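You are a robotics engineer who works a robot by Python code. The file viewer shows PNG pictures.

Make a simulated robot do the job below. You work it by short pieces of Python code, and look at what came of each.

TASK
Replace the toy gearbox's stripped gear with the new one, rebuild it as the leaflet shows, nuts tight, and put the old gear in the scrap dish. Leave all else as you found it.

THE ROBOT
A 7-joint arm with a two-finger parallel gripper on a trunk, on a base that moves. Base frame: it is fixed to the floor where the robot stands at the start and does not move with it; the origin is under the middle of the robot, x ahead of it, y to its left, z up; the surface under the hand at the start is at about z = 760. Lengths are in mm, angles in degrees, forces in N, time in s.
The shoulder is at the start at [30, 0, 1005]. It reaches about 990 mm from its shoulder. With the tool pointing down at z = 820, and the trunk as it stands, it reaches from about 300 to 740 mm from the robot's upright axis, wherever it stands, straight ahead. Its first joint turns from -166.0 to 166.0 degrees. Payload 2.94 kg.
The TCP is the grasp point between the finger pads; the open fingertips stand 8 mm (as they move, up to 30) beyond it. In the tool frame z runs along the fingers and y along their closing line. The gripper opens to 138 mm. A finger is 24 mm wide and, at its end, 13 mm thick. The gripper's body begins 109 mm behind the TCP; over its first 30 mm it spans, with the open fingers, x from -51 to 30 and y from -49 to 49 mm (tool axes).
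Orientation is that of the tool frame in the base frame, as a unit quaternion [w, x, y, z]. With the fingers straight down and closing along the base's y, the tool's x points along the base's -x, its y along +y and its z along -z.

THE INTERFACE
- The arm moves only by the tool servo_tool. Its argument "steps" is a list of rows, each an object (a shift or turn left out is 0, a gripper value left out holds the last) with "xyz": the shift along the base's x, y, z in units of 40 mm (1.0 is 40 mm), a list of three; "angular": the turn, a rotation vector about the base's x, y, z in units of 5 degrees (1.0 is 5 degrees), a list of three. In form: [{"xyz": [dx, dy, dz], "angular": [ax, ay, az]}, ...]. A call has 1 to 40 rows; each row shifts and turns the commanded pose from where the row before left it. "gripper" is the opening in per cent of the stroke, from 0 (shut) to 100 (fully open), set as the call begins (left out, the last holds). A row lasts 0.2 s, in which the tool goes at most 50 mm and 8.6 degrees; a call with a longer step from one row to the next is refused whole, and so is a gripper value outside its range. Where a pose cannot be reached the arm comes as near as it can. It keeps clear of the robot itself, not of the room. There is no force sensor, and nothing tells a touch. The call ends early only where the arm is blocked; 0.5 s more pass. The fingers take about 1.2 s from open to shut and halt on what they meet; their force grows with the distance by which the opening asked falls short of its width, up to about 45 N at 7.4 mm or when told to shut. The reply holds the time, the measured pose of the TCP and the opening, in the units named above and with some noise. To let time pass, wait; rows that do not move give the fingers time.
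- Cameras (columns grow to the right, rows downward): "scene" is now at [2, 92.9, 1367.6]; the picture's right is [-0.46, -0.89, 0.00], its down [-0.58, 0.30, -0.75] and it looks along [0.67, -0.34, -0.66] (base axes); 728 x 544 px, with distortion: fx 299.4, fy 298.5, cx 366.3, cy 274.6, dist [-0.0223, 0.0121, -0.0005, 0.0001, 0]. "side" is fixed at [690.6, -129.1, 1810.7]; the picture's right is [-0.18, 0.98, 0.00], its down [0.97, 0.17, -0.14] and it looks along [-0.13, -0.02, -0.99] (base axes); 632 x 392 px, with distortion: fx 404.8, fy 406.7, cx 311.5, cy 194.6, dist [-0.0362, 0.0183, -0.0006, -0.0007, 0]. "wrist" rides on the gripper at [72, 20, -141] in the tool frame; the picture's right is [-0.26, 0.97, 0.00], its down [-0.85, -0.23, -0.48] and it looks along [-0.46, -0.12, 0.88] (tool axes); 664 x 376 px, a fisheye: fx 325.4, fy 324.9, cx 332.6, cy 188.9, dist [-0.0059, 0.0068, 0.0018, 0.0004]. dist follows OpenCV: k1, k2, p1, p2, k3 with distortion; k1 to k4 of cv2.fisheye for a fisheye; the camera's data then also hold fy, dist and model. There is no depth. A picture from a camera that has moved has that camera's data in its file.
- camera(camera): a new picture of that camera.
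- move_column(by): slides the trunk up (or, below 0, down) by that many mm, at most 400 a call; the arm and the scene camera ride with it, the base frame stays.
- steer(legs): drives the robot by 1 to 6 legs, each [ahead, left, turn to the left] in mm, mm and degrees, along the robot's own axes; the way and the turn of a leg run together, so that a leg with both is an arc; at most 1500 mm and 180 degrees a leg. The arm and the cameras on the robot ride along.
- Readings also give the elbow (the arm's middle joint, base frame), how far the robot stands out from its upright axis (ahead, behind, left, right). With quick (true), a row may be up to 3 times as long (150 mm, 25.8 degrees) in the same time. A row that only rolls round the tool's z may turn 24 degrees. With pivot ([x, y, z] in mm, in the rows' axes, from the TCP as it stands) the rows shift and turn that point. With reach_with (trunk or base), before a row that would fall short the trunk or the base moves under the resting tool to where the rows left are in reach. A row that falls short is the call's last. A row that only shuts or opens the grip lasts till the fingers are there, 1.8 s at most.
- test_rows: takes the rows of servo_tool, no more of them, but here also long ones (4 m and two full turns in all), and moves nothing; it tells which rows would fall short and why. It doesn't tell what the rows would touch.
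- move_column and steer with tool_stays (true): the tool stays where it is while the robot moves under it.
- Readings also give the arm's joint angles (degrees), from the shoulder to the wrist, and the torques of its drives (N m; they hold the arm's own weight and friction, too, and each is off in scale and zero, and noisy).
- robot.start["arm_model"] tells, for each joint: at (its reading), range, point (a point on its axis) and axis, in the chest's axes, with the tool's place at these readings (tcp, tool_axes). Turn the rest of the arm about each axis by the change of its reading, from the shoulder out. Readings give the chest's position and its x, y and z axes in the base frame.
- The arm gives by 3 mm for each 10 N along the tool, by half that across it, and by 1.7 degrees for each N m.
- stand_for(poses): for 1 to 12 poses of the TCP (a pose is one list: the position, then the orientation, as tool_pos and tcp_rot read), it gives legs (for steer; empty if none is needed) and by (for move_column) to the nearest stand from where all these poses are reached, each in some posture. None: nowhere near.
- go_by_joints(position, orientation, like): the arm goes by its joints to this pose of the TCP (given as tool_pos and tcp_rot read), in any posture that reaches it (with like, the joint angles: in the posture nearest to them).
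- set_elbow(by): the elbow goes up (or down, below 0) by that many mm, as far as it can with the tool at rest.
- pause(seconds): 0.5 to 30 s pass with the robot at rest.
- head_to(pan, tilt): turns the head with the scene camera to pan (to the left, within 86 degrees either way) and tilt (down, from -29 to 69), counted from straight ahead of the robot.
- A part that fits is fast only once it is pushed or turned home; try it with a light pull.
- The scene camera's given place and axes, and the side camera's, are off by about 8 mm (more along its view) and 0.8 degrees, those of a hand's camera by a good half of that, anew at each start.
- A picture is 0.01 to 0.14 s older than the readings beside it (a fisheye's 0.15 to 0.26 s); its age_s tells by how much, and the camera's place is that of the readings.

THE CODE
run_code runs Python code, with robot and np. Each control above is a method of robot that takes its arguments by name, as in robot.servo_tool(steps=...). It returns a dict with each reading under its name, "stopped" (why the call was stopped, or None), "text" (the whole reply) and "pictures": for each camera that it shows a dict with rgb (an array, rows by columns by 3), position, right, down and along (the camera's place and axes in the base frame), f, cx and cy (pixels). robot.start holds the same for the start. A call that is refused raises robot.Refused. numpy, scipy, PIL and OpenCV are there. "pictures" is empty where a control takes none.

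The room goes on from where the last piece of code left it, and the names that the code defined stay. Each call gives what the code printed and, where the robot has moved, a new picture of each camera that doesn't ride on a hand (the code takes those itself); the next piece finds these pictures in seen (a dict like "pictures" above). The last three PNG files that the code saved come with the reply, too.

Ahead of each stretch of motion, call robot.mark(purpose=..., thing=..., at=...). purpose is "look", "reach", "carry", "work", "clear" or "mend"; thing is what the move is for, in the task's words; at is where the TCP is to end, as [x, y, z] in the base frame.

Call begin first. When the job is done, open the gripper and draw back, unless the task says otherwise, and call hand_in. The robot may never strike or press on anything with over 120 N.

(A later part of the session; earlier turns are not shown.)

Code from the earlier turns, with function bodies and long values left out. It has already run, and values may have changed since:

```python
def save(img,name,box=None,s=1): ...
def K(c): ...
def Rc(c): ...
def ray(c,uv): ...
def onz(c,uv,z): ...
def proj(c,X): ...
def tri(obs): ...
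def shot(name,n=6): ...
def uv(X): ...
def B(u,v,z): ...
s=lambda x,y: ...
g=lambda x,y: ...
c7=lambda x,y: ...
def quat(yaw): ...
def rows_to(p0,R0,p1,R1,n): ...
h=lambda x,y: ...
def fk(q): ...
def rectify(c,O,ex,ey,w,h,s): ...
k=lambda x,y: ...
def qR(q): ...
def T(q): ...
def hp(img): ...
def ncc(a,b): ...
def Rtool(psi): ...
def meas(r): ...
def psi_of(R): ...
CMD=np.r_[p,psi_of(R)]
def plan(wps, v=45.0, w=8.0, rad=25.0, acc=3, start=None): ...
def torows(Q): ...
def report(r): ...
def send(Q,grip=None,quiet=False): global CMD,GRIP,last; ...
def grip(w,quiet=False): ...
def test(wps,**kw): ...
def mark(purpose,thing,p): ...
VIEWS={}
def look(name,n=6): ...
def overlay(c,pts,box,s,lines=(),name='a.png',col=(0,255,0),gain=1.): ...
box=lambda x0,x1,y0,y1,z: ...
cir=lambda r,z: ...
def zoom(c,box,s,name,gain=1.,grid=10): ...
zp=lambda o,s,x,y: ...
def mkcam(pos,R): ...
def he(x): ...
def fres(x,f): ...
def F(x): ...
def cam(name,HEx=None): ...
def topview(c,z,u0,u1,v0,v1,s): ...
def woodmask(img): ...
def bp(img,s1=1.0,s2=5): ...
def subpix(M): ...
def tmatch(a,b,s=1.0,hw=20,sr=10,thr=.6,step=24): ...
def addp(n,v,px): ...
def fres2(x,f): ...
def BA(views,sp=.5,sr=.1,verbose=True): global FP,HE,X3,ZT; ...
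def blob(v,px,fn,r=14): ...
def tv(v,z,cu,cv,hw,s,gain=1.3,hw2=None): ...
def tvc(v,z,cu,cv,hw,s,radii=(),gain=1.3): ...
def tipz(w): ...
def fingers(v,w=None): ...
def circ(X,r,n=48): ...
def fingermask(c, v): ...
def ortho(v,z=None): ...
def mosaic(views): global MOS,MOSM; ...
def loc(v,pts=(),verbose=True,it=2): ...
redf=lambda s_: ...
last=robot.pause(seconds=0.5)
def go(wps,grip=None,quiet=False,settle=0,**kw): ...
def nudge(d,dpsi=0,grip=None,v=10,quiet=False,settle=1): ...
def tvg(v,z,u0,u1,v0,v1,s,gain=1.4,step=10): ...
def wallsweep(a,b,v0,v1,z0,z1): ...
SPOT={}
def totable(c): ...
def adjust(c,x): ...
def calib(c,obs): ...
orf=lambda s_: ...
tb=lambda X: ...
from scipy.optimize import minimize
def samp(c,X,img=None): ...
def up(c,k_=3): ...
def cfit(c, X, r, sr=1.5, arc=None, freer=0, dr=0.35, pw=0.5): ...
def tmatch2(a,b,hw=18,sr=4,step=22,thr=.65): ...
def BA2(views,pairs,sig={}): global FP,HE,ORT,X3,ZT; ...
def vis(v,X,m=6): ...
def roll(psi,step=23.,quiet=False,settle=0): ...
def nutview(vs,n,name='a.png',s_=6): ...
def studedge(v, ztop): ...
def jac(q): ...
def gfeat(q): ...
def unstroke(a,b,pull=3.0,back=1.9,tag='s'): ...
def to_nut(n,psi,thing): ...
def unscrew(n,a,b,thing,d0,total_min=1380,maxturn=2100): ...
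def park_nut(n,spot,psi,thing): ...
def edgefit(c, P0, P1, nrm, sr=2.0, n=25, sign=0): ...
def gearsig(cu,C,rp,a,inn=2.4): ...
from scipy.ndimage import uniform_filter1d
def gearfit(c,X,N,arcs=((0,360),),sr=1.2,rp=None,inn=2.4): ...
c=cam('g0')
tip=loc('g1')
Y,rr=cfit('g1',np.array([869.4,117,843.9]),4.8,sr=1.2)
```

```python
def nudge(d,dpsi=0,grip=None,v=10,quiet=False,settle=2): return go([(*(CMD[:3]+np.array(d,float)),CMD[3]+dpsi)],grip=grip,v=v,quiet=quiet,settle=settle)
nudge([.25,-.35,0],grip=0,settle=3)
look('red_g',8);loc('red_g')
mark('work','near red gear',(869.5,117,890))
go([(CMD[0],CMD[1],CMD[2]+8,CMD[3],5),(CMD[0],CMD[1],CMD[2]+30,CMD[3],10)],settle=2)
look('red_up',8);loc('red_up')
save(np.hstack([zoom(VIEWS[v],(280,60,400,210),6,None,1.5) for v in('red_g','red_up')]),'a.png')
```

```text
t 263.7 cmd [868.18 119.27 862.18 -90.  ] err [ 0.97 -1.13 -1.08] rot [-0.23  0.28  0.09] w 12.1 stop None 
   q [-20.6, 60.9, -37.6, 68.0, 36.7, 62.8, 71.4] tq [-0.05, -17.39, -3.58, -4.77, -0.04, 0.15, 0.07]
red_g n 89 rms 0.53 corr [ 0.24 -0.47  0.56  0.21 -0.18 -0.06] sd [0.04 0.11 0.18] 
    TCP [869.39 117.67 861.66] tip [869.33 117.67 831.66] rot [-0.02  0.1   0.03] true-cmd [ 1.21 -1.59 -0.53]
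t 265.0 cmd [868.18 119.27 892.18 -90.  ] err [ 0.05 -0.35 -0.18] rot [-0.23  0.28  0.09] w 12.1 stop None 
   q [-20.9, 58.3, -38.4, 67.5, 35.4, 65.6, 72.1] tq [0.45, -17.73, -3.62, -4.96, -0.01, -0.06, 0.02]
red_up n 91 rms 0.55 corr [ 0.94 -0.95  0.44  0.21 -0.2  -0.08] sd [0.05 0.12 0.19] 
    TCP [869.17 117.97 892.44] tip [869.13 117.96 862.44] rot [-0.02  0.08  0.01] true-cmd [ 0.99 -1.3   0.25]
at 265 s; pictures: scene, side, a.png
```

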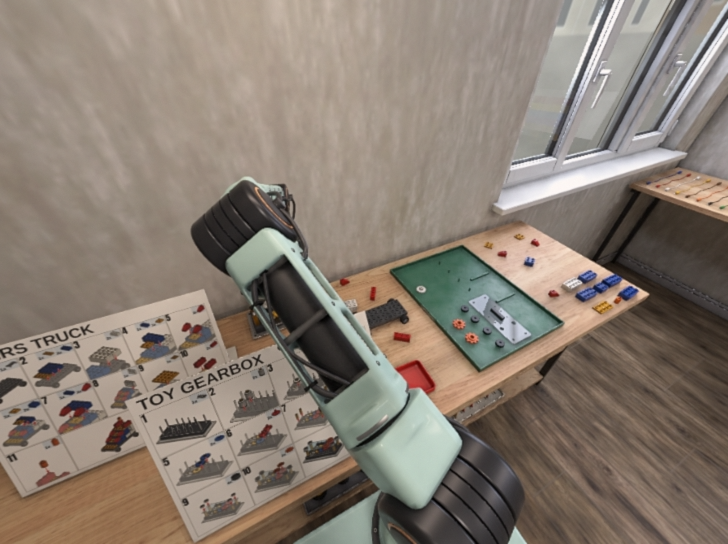

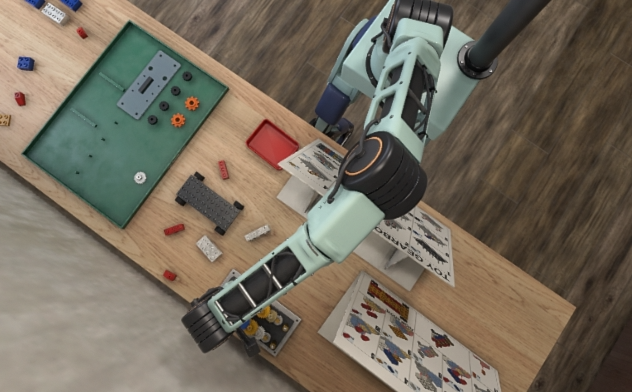

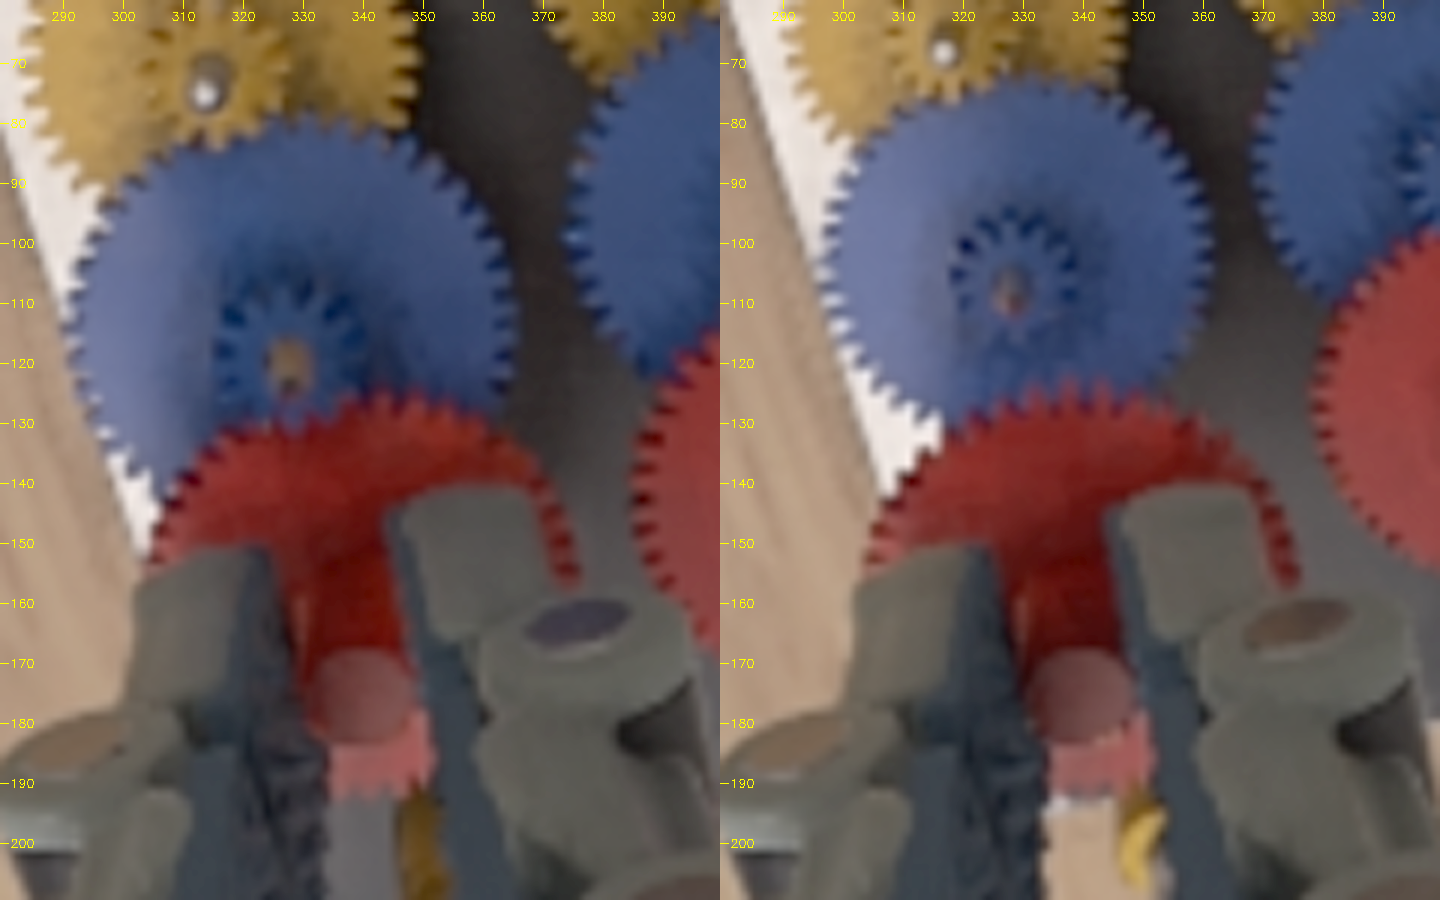

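```python
mark('carry','near red gear',(675,-305,805))
wp=[(CMD[0]-12,CMD[1]-25,905,-90),(681,-292,875,-90),(675,-305,832,-90,25)]
go(wp,settle=1,rad=40)
C4=shot('scene',8); zoom(C4,(260,275,330,335),12,'a.png',1.4)
S4=shot('side',8); zoom(S4,(205,265,285,335),12,'b.png',1.4)
save(look('r1'),'c.png',None,1.6)
```

```text
t 268.4 cmd [ 675. -305.  832.  -90.] err [-0.38 -0.85  0.1 ] rot [-0.23  0.28  0.09] w 12.1 stop None 
   q [22.8, 59.1, -35.7, 77.1, 37.1, 55.6, 24.1] tq [0.11, -16.97, -3.65, -4.59, -0.03, -0.03, 0.11]
at 268 s; pictures: scene, side, a.png, b.png, c.png
```

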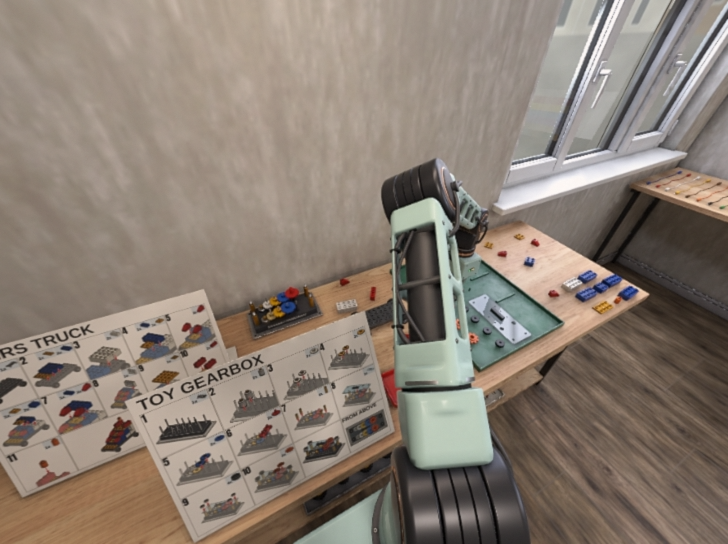

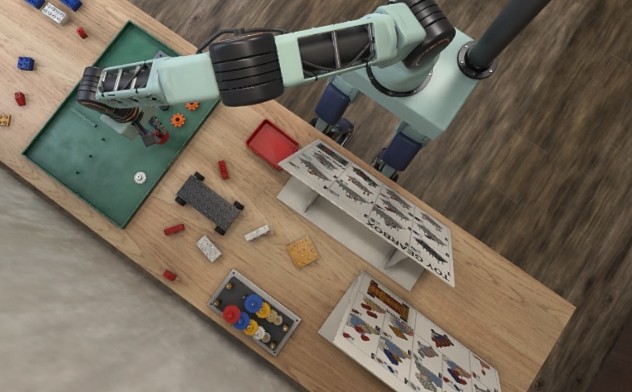

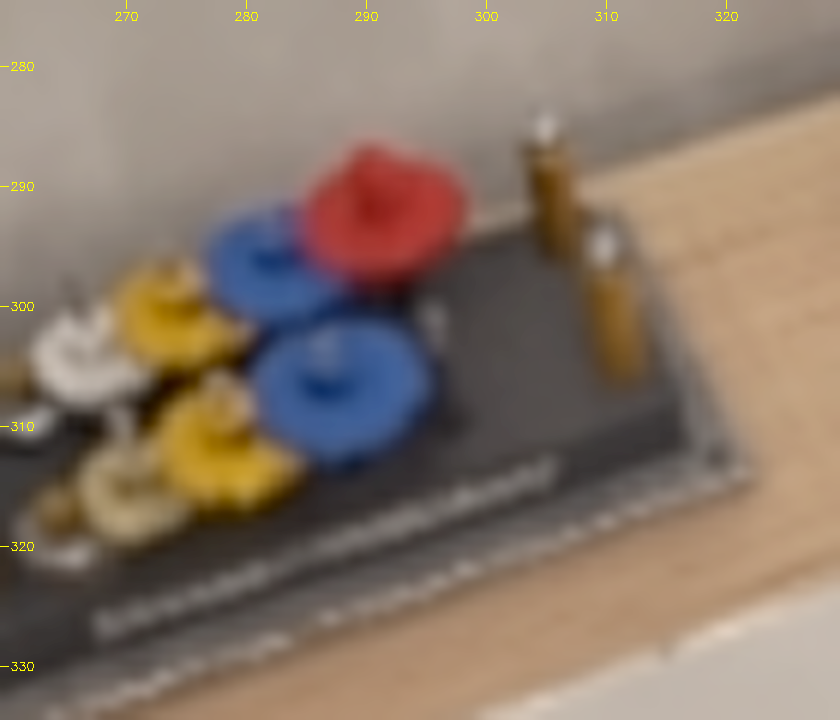

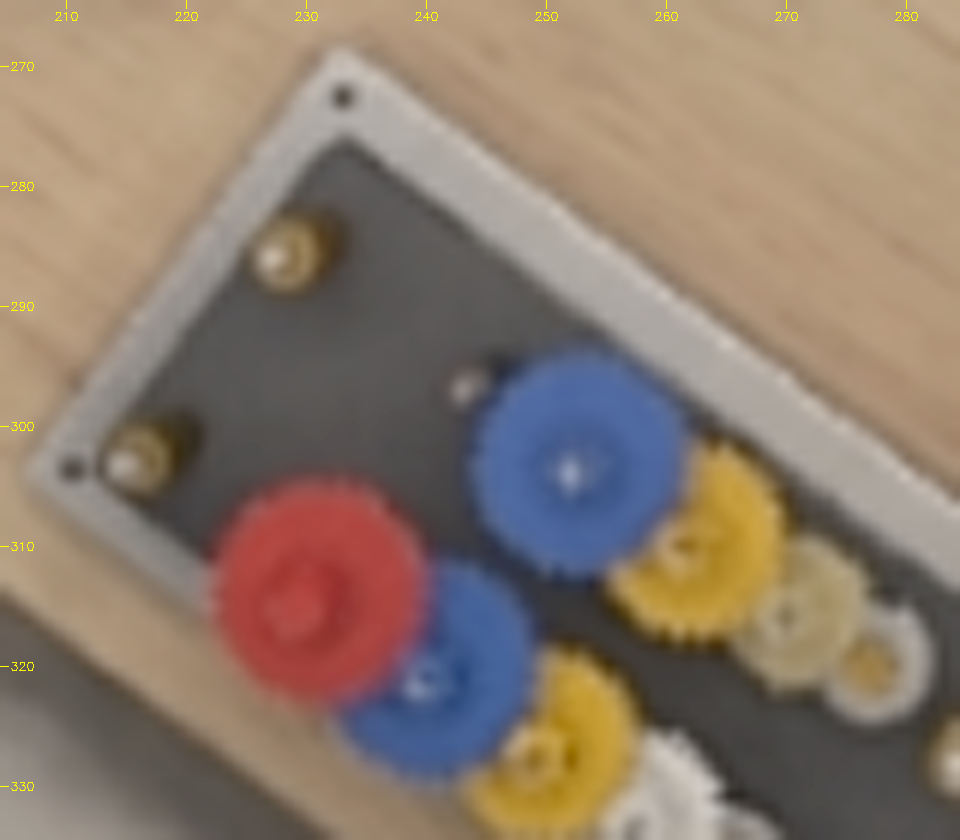

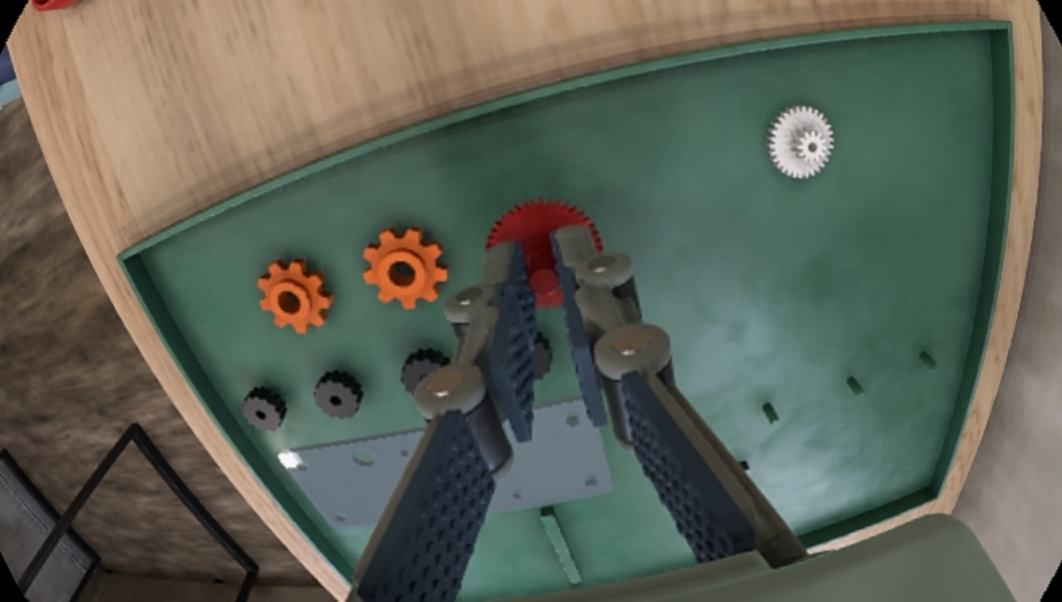

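```python
go([(675,-305,810,-90,18),(675,-305,804.3,-90,5)],settle=2)
c=look('red_set'); SPOT['red']=dict(cmd=CMD.copy(),p=meas(last)[0])
save(np.hstack([zoom(VIEWS[v],(280,100,400,210),5,None,1.5) for v in('red_up','red_set')]),'a.png')
```

```text
t 269.6 cmd [ 675.  -305.   804.3  -90. ] err [ 0.38 -0.82  2.  ] rot [-0.33  0.34  0.09] w 12.1 stop None 
   q [22.8, 61.8, -35.5, 76.9, 39.0, 53.8, 23.1] tq [0.68, -15.17, -2.88, -4.38, 0.14, -0.17, 0.01]
at 270 s; pictures: scene, side, a.png
```

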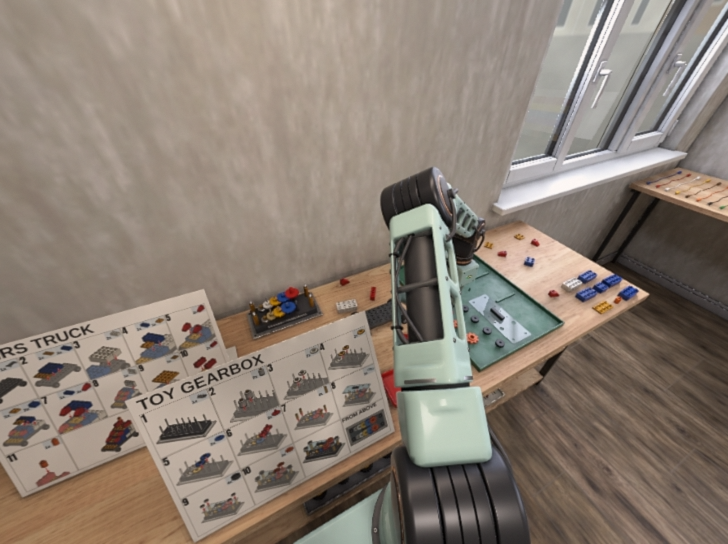

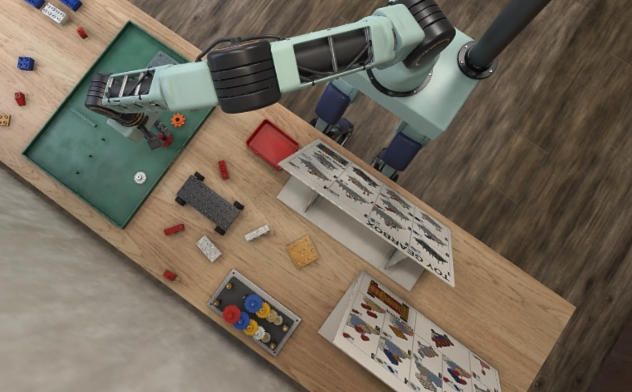

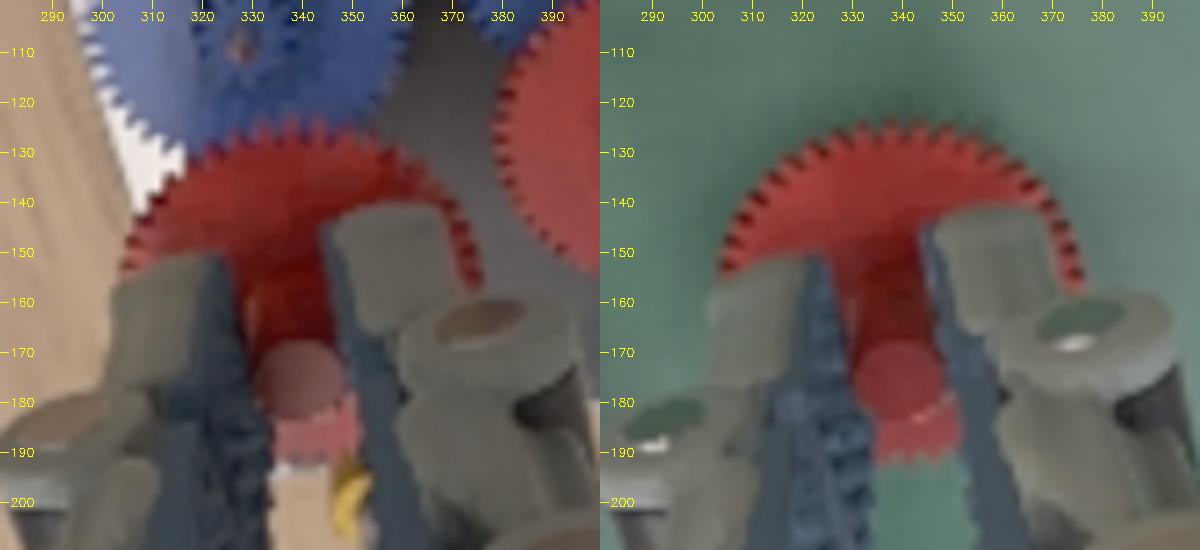

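```python
mark('clear','near red gear',(675,-305,835))
nudge([0,0,1],grip=22,settle=1,quiet=True)
OFF=np.array([1.1,-1.9,-.3])
mark('reach','near blue gear',(869.5,144,850))
t=np.array([869.5,144,874])-OFF
go([(675,-305,868,-90),(t[0]-5,t[1]-12,905,-85.3),(*t,-85.3,20)],settle=2,rad=40)
look('b0',10);tip=loc('b0')
zoom(VIEWS['b0'],(270,0,450,230),6,'a.png',1.4)
for nm,X,N,arcs,rp in [('blueN',(869.5,143.8,818.5),42,((20,160),),None),('pinB',(869.5,143.8,827.5),12,((0,180),),6),('yelN',(869.5,170.7,813),36,((-30,70),(110,210)),None),('pinY',(869.5,170.7,822),12,((-50,230),),6),('pinW',(869.5,194.6,816.5),12,((-50,230),),6),('pinM',(869.5,214.6,808),10,((-50,230),),5)]:
    print(nm,gearfit('b0',X,N,arcs,rp=rp))
```

```text
t 274.4 cmd [868.4 145.9 874.3 -85.3] err [-0.66  0.54 -1.2 ] rot [-0.2   0.11 -0.13] w 21.5 stop None 
   q [-22.3, 59.4, -36.0, 67.8, 34.5, 63.2, 70.4] tq [-0.05, -17.67, -3.25, -5.04, 0.05, -0.07, 0.02]
b0 n 89 rms 0.53 corr [ 0.95 -2.56  0.81  0.12 -0.08  0.03] sd [0.04 0.11 0.19] 
    TCP [868.7  143.88 873.91] tip [868.68 143.84 843.91] rot [-0.08  0.03 -0.1 ] true-cmd [ 0.3  -2.02 -0.39]
blueN (array([870.13, 143.43, 818.5 ]), 2.28, 0.145)
pinB (array([869.68, 143.73, 827.5 ]), 18.65, 0.33)
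yelN (array([869.87, 170.81, 813.  ]), 5.87, 0.281)
pinY (array([869.67, 170.55, 822.  ]), 19.16, 0.315)
pinW (array([869.98, 194.35, 816.5 ]), 20.77, 0.314)
pinM (array([868.95, 213.33, 808.  ]), 21.55, 0.109)
at 274 s; pictures: scene, side, a.png
```

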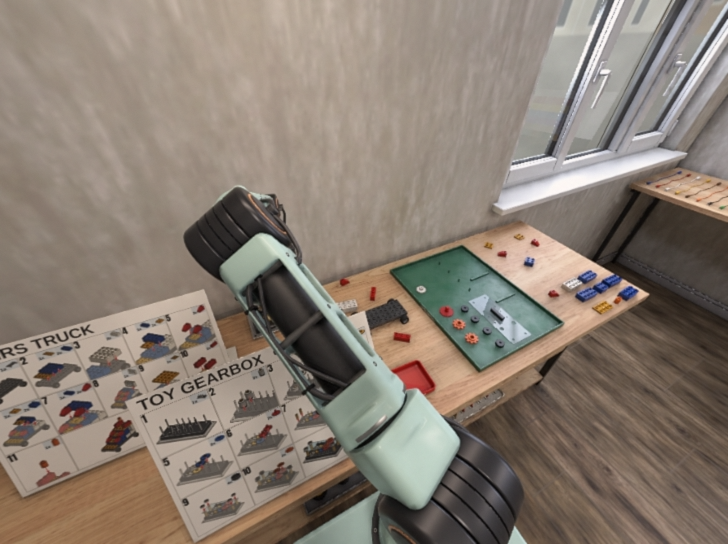

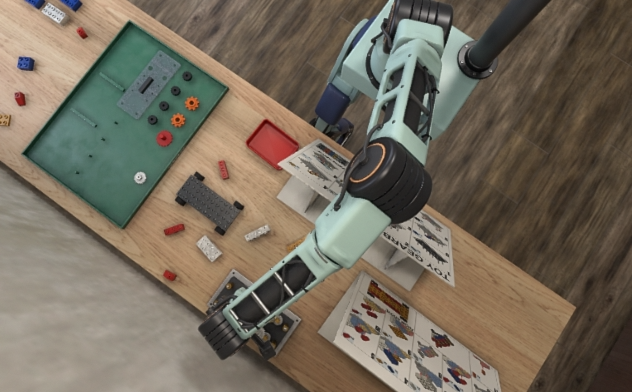

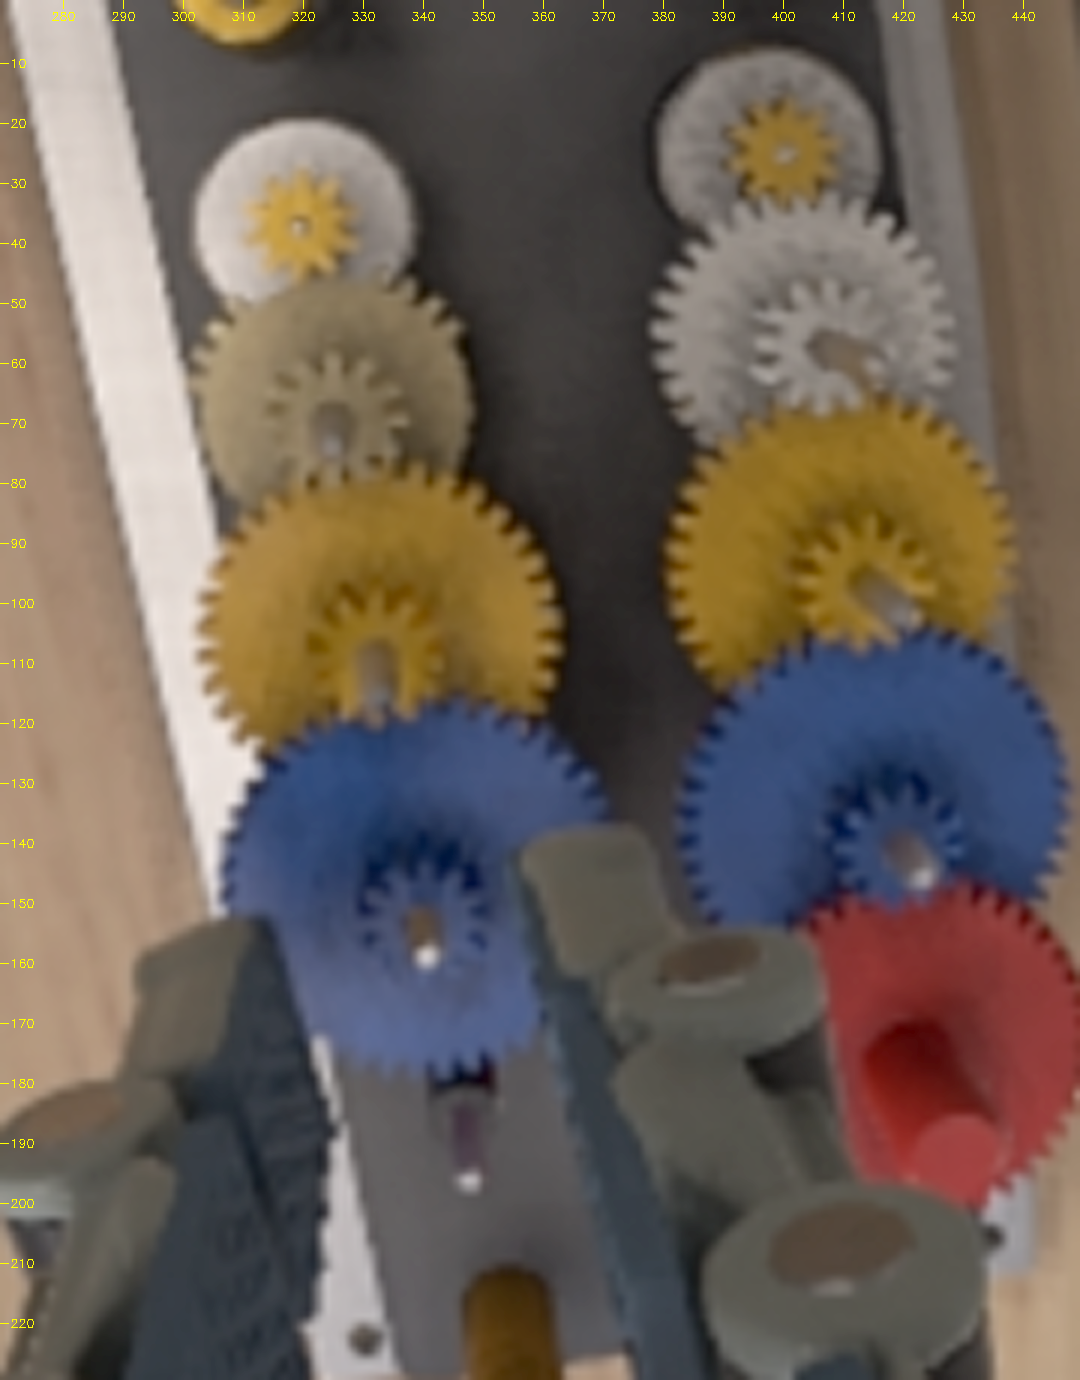

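```python
nudge(np.array([869.68,143.73,820.3])-tip,dpsi=-.7,v=10)
look('b1',8);tip=loc('b1')
Y=gearfit('b1',(869.68,143.73,827.5),12,((0,180),),rp=6);print(Y,Y[0]-tip)
overlay(cam('b1'),[],(285,100,400,215),8,fingers('b1')+[circ(Y[0],7)],'a.png',gain=1.6)
```

```text
t 275.4 cmd [869.4  145.79 850.69 -86.  ] err [ 1.06 -1.6  -1.29] rot [-0.04  0.16  0.06] w 21.5 stop None 
   q [-22.4, 62.0, -36.6, 67.6, 36.7, 61.6, 69.8] tq [0.24, -18.01, -3.7, -4.71, -0.08, -0.07, 0.05]
b1 n 87 rms 0.47 corr [-0.53 -0.24  0.59  0.11 -0.08  0.06] sd [0.04 0.11 0.18] 
    TCP [869.94 143.95 849.99] tip [869.89 143.98 819.99] rot [0.06 0.08 0.12] true-cmd [ 0.53 -1.84 -0.7 ]
(array([869.69, 143.83, 827.5 ]), 19.05, 0.384) [-0.21 -0.15  7.51]
at 275 s; pictures: scene, side, a.png
```

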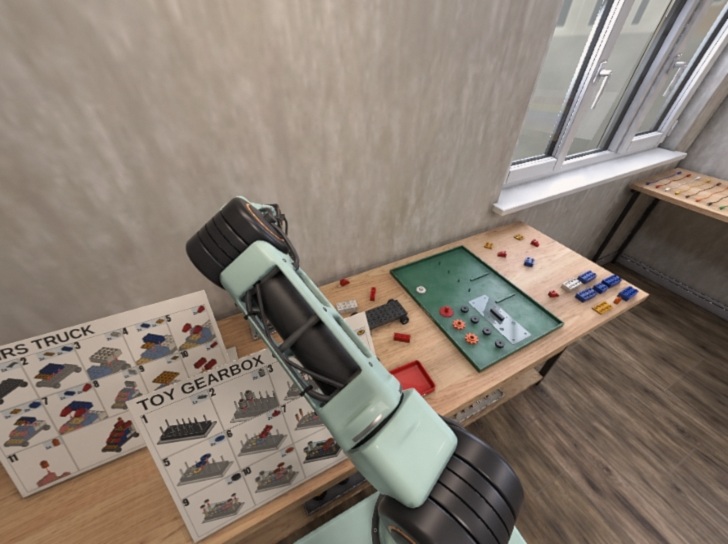

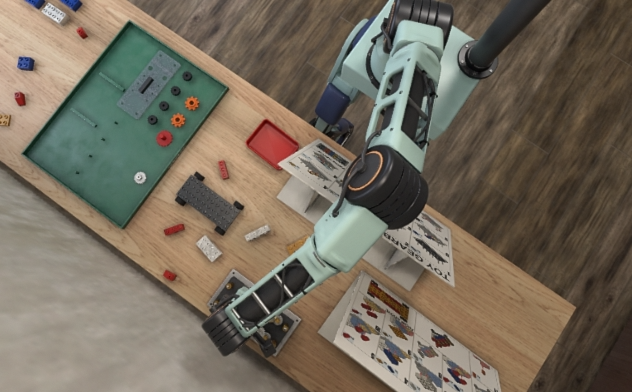

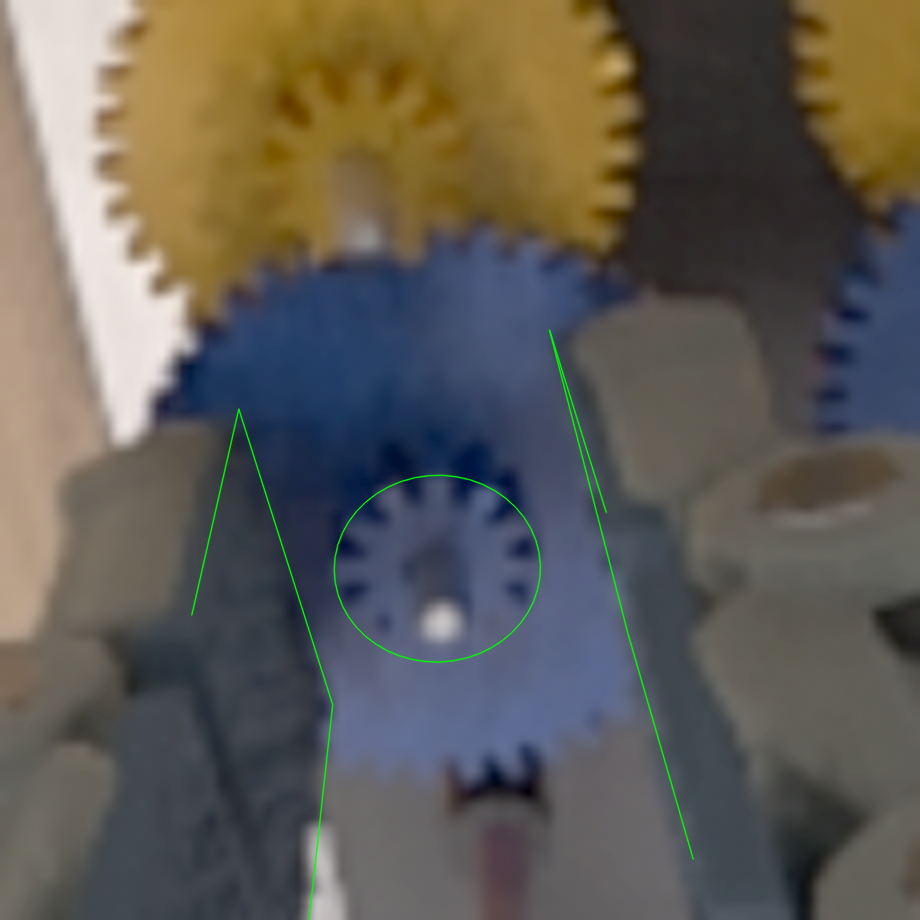

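```python
grip(0)
look('blue_g',8);loc('blue_g')
mark('work','near blue gear',(869.7,143.8,886))
go([(CMD[0],CMD[1],CMD[2]+22,CMD[3],6),(CMD[0],CMD[1],CMD[2]+36,CMD[3],10)],settle=2)
look('blue_up',8);loc('blue_up')
save(np.hstack([zoom(VIEWS[v],(280,60,400,210),6,None,1.5) for v in('blue_g','blue_up')]),'a.png')
```

```text
t 276.2 cmd [869.4  145.79 850.69 -86.  ] err [ 1.11 -1.47 -1.29] rot [-0.04  0.16  0.06] w 10.7 stop None 
   q [-22.4, 62.0, -36.5, 67.6, 36.7, 61.6, 69.8] tq [0.21, -17.69, -3.68, -5.0, -0.03, 0.0, 0.06]
blue_g n 92 rms 0.46 corr [-0.74 -0.77  0.49  0.06 -0.12  0.05] sd [0.03 0.1  0.17] 
    TCP [869.77 143.55 849.89] tip [869.75 143.56 819.89] rot [0.02 0.04 0.11] true-cmd [ 0.37 -2.24 -0.8 ]
t 277.9 cmd [869.4  145.79 886.69 -86.  ] err [ 1.36 -2.24 -1.19] rot [-0.04  0.16  0.06] w 10.7 stop None 
   q [-22.7, 59.1, -37.5, 67.1, 35.2, 64.8, 70.7] tq [0.39, -17.29, -3.54, -5.23, -0.02, -0.01, 0.03]
blue_up n 97 rms 0.50 corr [-0.53  0.07  0.76  0.08 -0.21  0.04] sd [0.05 0.11 0.18] 
    TCP [870.23 143.62 886.26] tip [870.25 143.64 856.26] rot [ 0.04 -0.05  0.1 ] true-cmd [ 0.82 -2.17 -0.43]
at 278 s; pictures: scene, side, a.png
```

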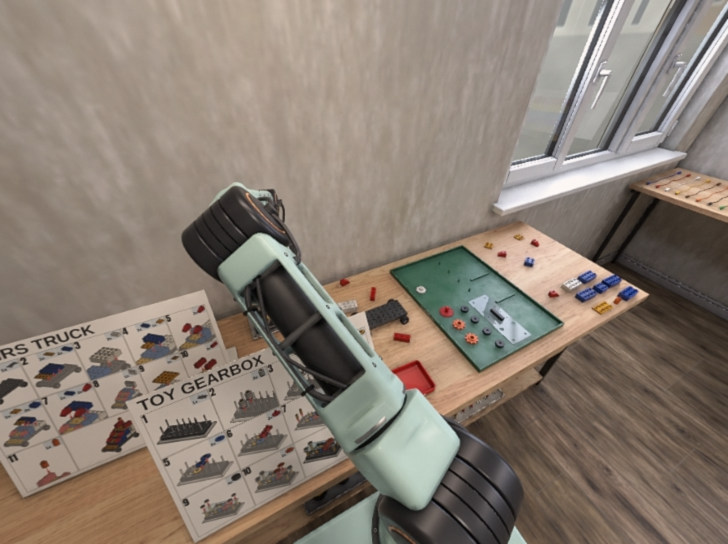

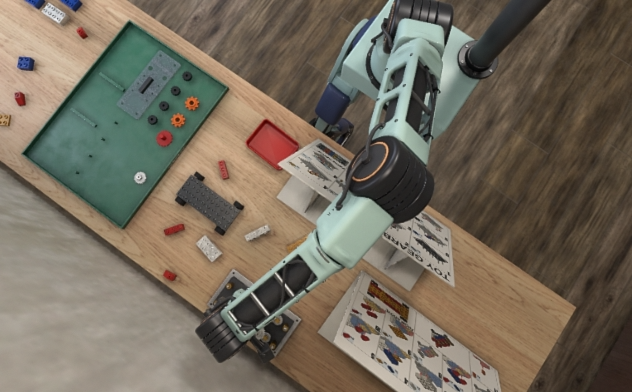

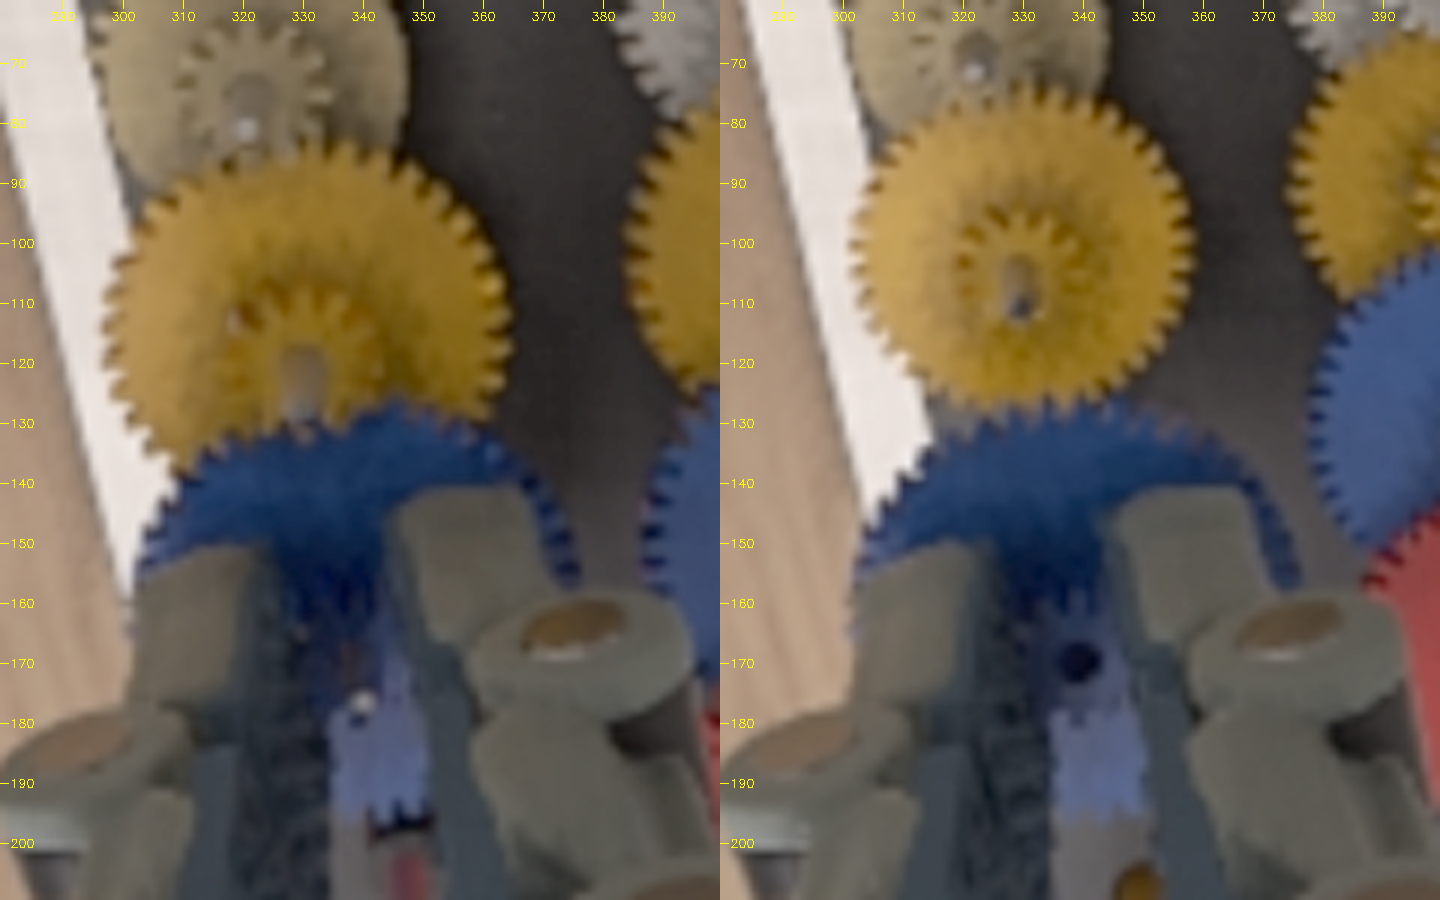

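```python
def park_gear(n,spot,z,thing):
    mark('carry',thing,(*spot,z)); psi=CMD[3]
    wp=[(CMD[0]-10,CMD[1]-25,905,psi),(spot[0]+5,spot[1]+14,872,psi),(*spot,z+6,psi,25),(*spot,z,psi,5)]
    go(wp,settle=2,rad=40)
    c=look(n+'_set'); SPOT[n]=dict(cmd=CMD.copy(),p=meas(last)[0])
    save(np.hstack([zoom(VIEWS[v],(280,100,400,210),5,None,1.5) for v in(n+'_up',n+'_set')]),'a.png')
park_gear('blue',(735,-305),798.3,'near blue gear')
save(VIEWS['blue_set'],'b.png',None,1.6)
```

```text
t 281.8 cmd [ 735.  -305.   798.3  -86. ] err [ 0.67 -1.58  0.8 ] rot [-0.1   0.06  0.06] w 10.7 stop None 
   q [23.4, 68.4, -34.5, 62.0, 37.5, 59.7, 27.5] tq [0.34, -16.18, -2.83, -3.71, -0.16, 0.16, 0.07]
at 282 s; pictures: scene, side, a.png, b.png
```

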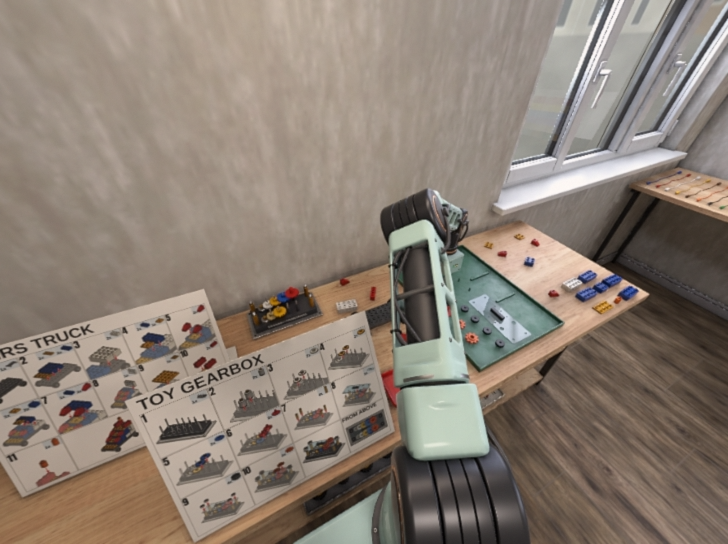

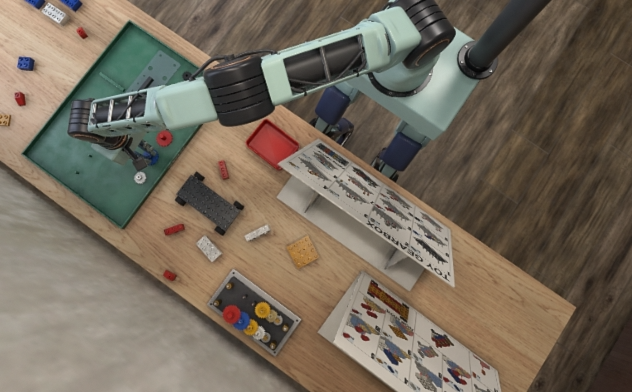

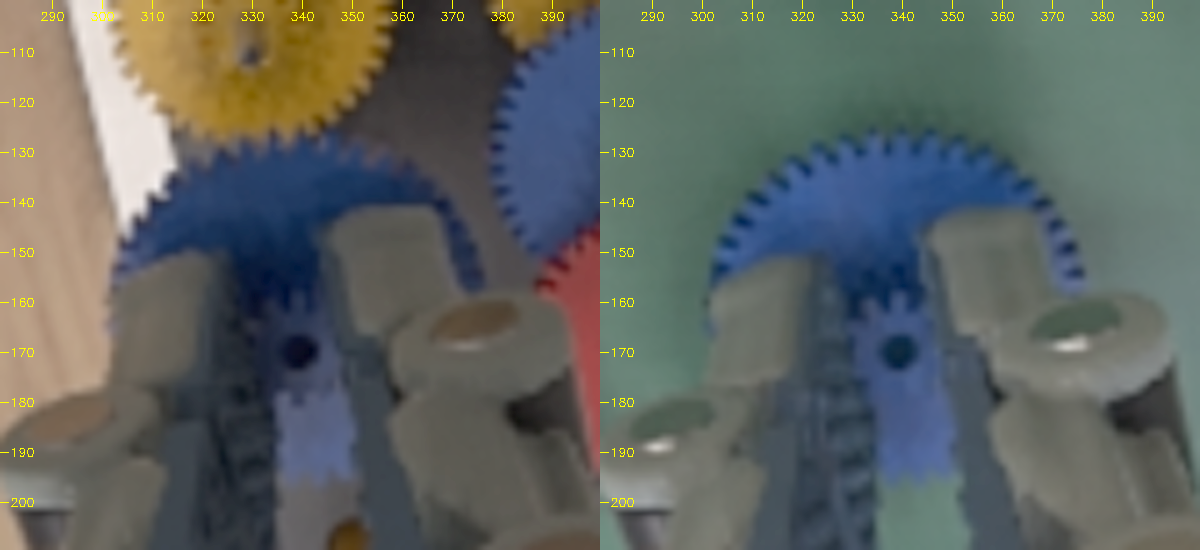

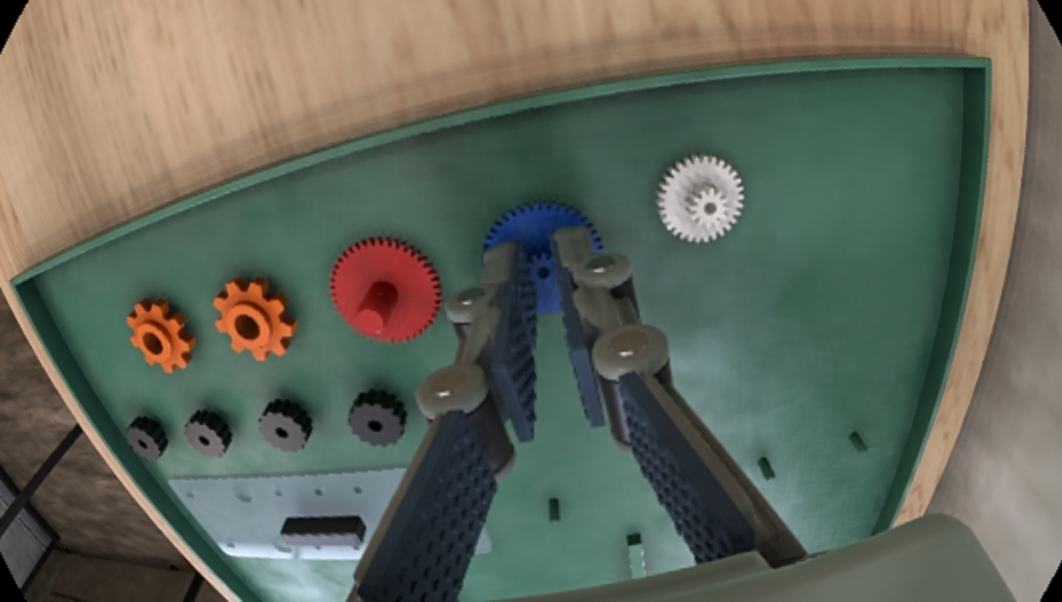

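```python
mark('clear','near blue gear',(735,-305,830))
nudge([0,0,.8],grip=22,settle=1,quiet=True)
OFF=np.array([.55,-2.05,-.6])
mark('reach','near yellow gear',(869.7,170.6,845))
t=np.array([869.7,170.6,845])-OFF
go([(735,-305,868,-86),(t[0]-3,t[1]-8,905,-86),(t[0],t[1],868,-86,22),(*t,-86,10)],settle=2,rad=30)
look('y1',10);tip=loc('y1')
Y=gearfit('y1',(869.7,170.6,822),12,((0,180),),rp=6);print(Y,Y[0]-tip)
overlay(cam('y1'),[],(285,60,400,215),7,fingers('y1')+[circ(Y[0],7)],'a.png',gain=1.6)
```

```text
t 286.9 cmd [869.15 172.65 845.6  -86.  ] err [ 0.5  -1.42  1.4 ] rot [-0.1   0.06  0.06] w 21.3 stop None 
   q [-24.2, 62.3, -35.7, 66.9, 35.9, 61.4, 72.8] tq [0.52, -17.33, -3.39, -5.11, 0.03, -0.08, 0.02]
y1 n 93 rms 0.48 corr [ 0.38 -1.24 -0.59  0.07 -0.07  0.01] sd [0.04 0.13 0.18] 
    TCP [870.03 169.99 846.41] tip [870.04 169.97 816.41] rot [-0.02 -0.02  0.07] true-cmd [ 0.88 -2.66  0.81]
(array([870.01, 170.59, 822.  ]), 20.4, 0.371) [-0.03  0.61  5.59]
at 287 s; pictures: scene, side, a.png
```

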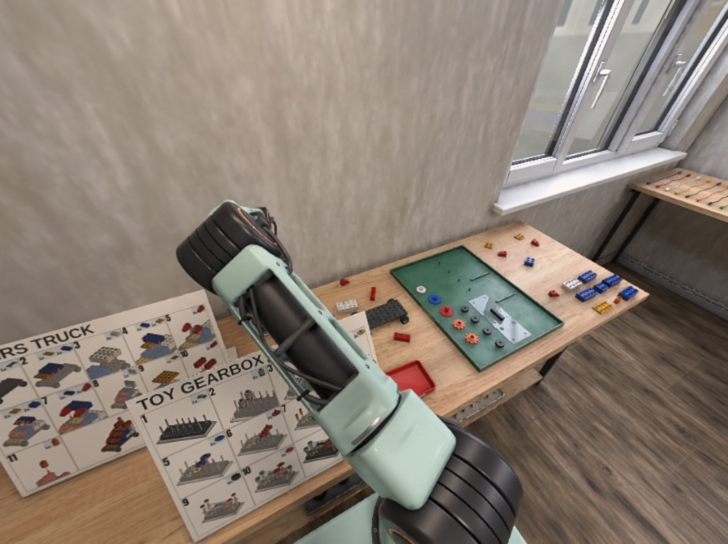

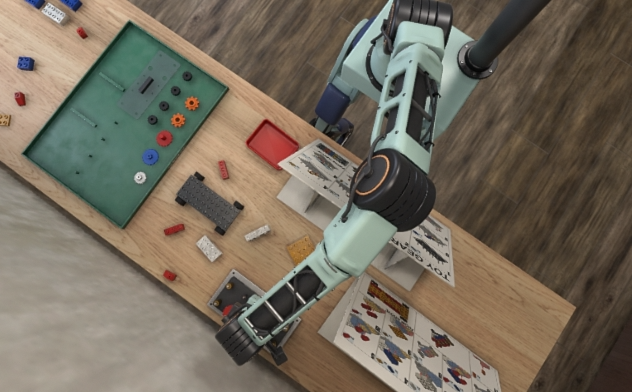

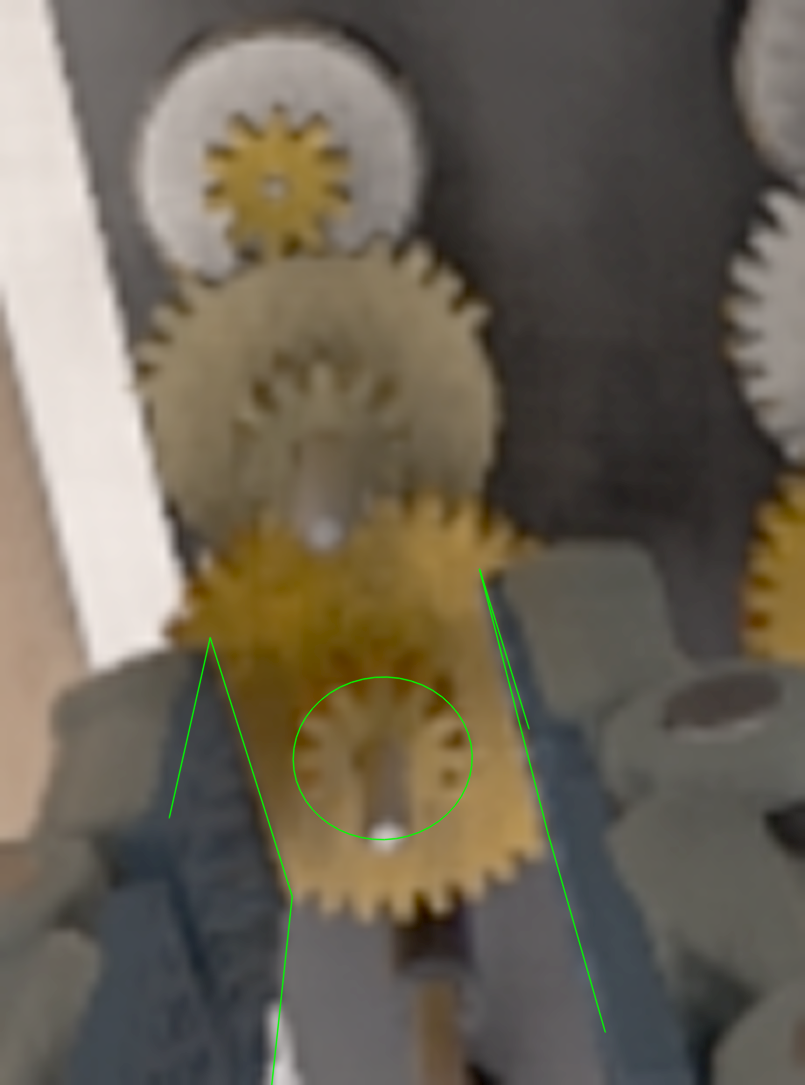

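```python
nudge([0,.6,-1.8],grip=0,settle=3)
look('yellow_g',8);loc('yellow_g')
mark('work','near yellow gear',(870,170.6,886))
go([(CMD[0],CMD[1],CMD[2]+27,CMD[3],6),(CMD[0],CMD[1],CMD[2]+42,CMD[3],10)],settle=2)
look('yellow_up',8);loc('yellow_up')
save(np.hstack([zoom(VIEWS[v],(280,60,400,210),6,None,1.5) for v in('yellow_g','yellow_up')]),'a.png')
```

```text
t 287.8 cmd [869.15 173.25 843.8  -86.  ] err [ 0.53 -0.91  0.3 ] rot [-0.1   0.06  0.06] w 10.5 stop None 
   q [-24.3, 62.3, -35.6, 67.2, 36.0, 61.0, 72.8] tq [-0.1, -17.44, -3.26, -4.39, -0.05, 0.28, 0.06]
yellow_g n 97 rms 0.50 corr [-0.11 -1.93  0.4   0.07 -0.14  0.01] sd [0.04 0.13 0.17] 
    TCP [869.56 170.42 844.5 ] tip [869.61 170.4  814.5 ] rot [-0.03 -0.08  0.07] true-cmd [ 0.41 -2.83  0.7 ]
t 289.7 cmd [869.15 173.25 885.8  -86.  ] err [ 1.55 -0.97  0.1 ] rot [0.   0.   0.06] w 10.5 stop None 
   q [-24.8, 58.9, -36.6, 66.7, 34.3, 64.8, 73.8] tq [0.51, -17.19, -3.54, -5.31, 0.01, 0.07, 0.04]
yellow_up n 101 rms 0.54 corr [-1.37 -1.04 -0.08 -0.04 -0.16  0.04] sd [0.05 0.12 0.19] 
    TCP [869.33 171.23 885.82] tip [869.42 171.21 855.82] rot [-0.04 -0.16  0.1 ] true-cmd [ 0.18 -2.02  0.02]
at 290 s; pictures: scene, side, a.png
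```

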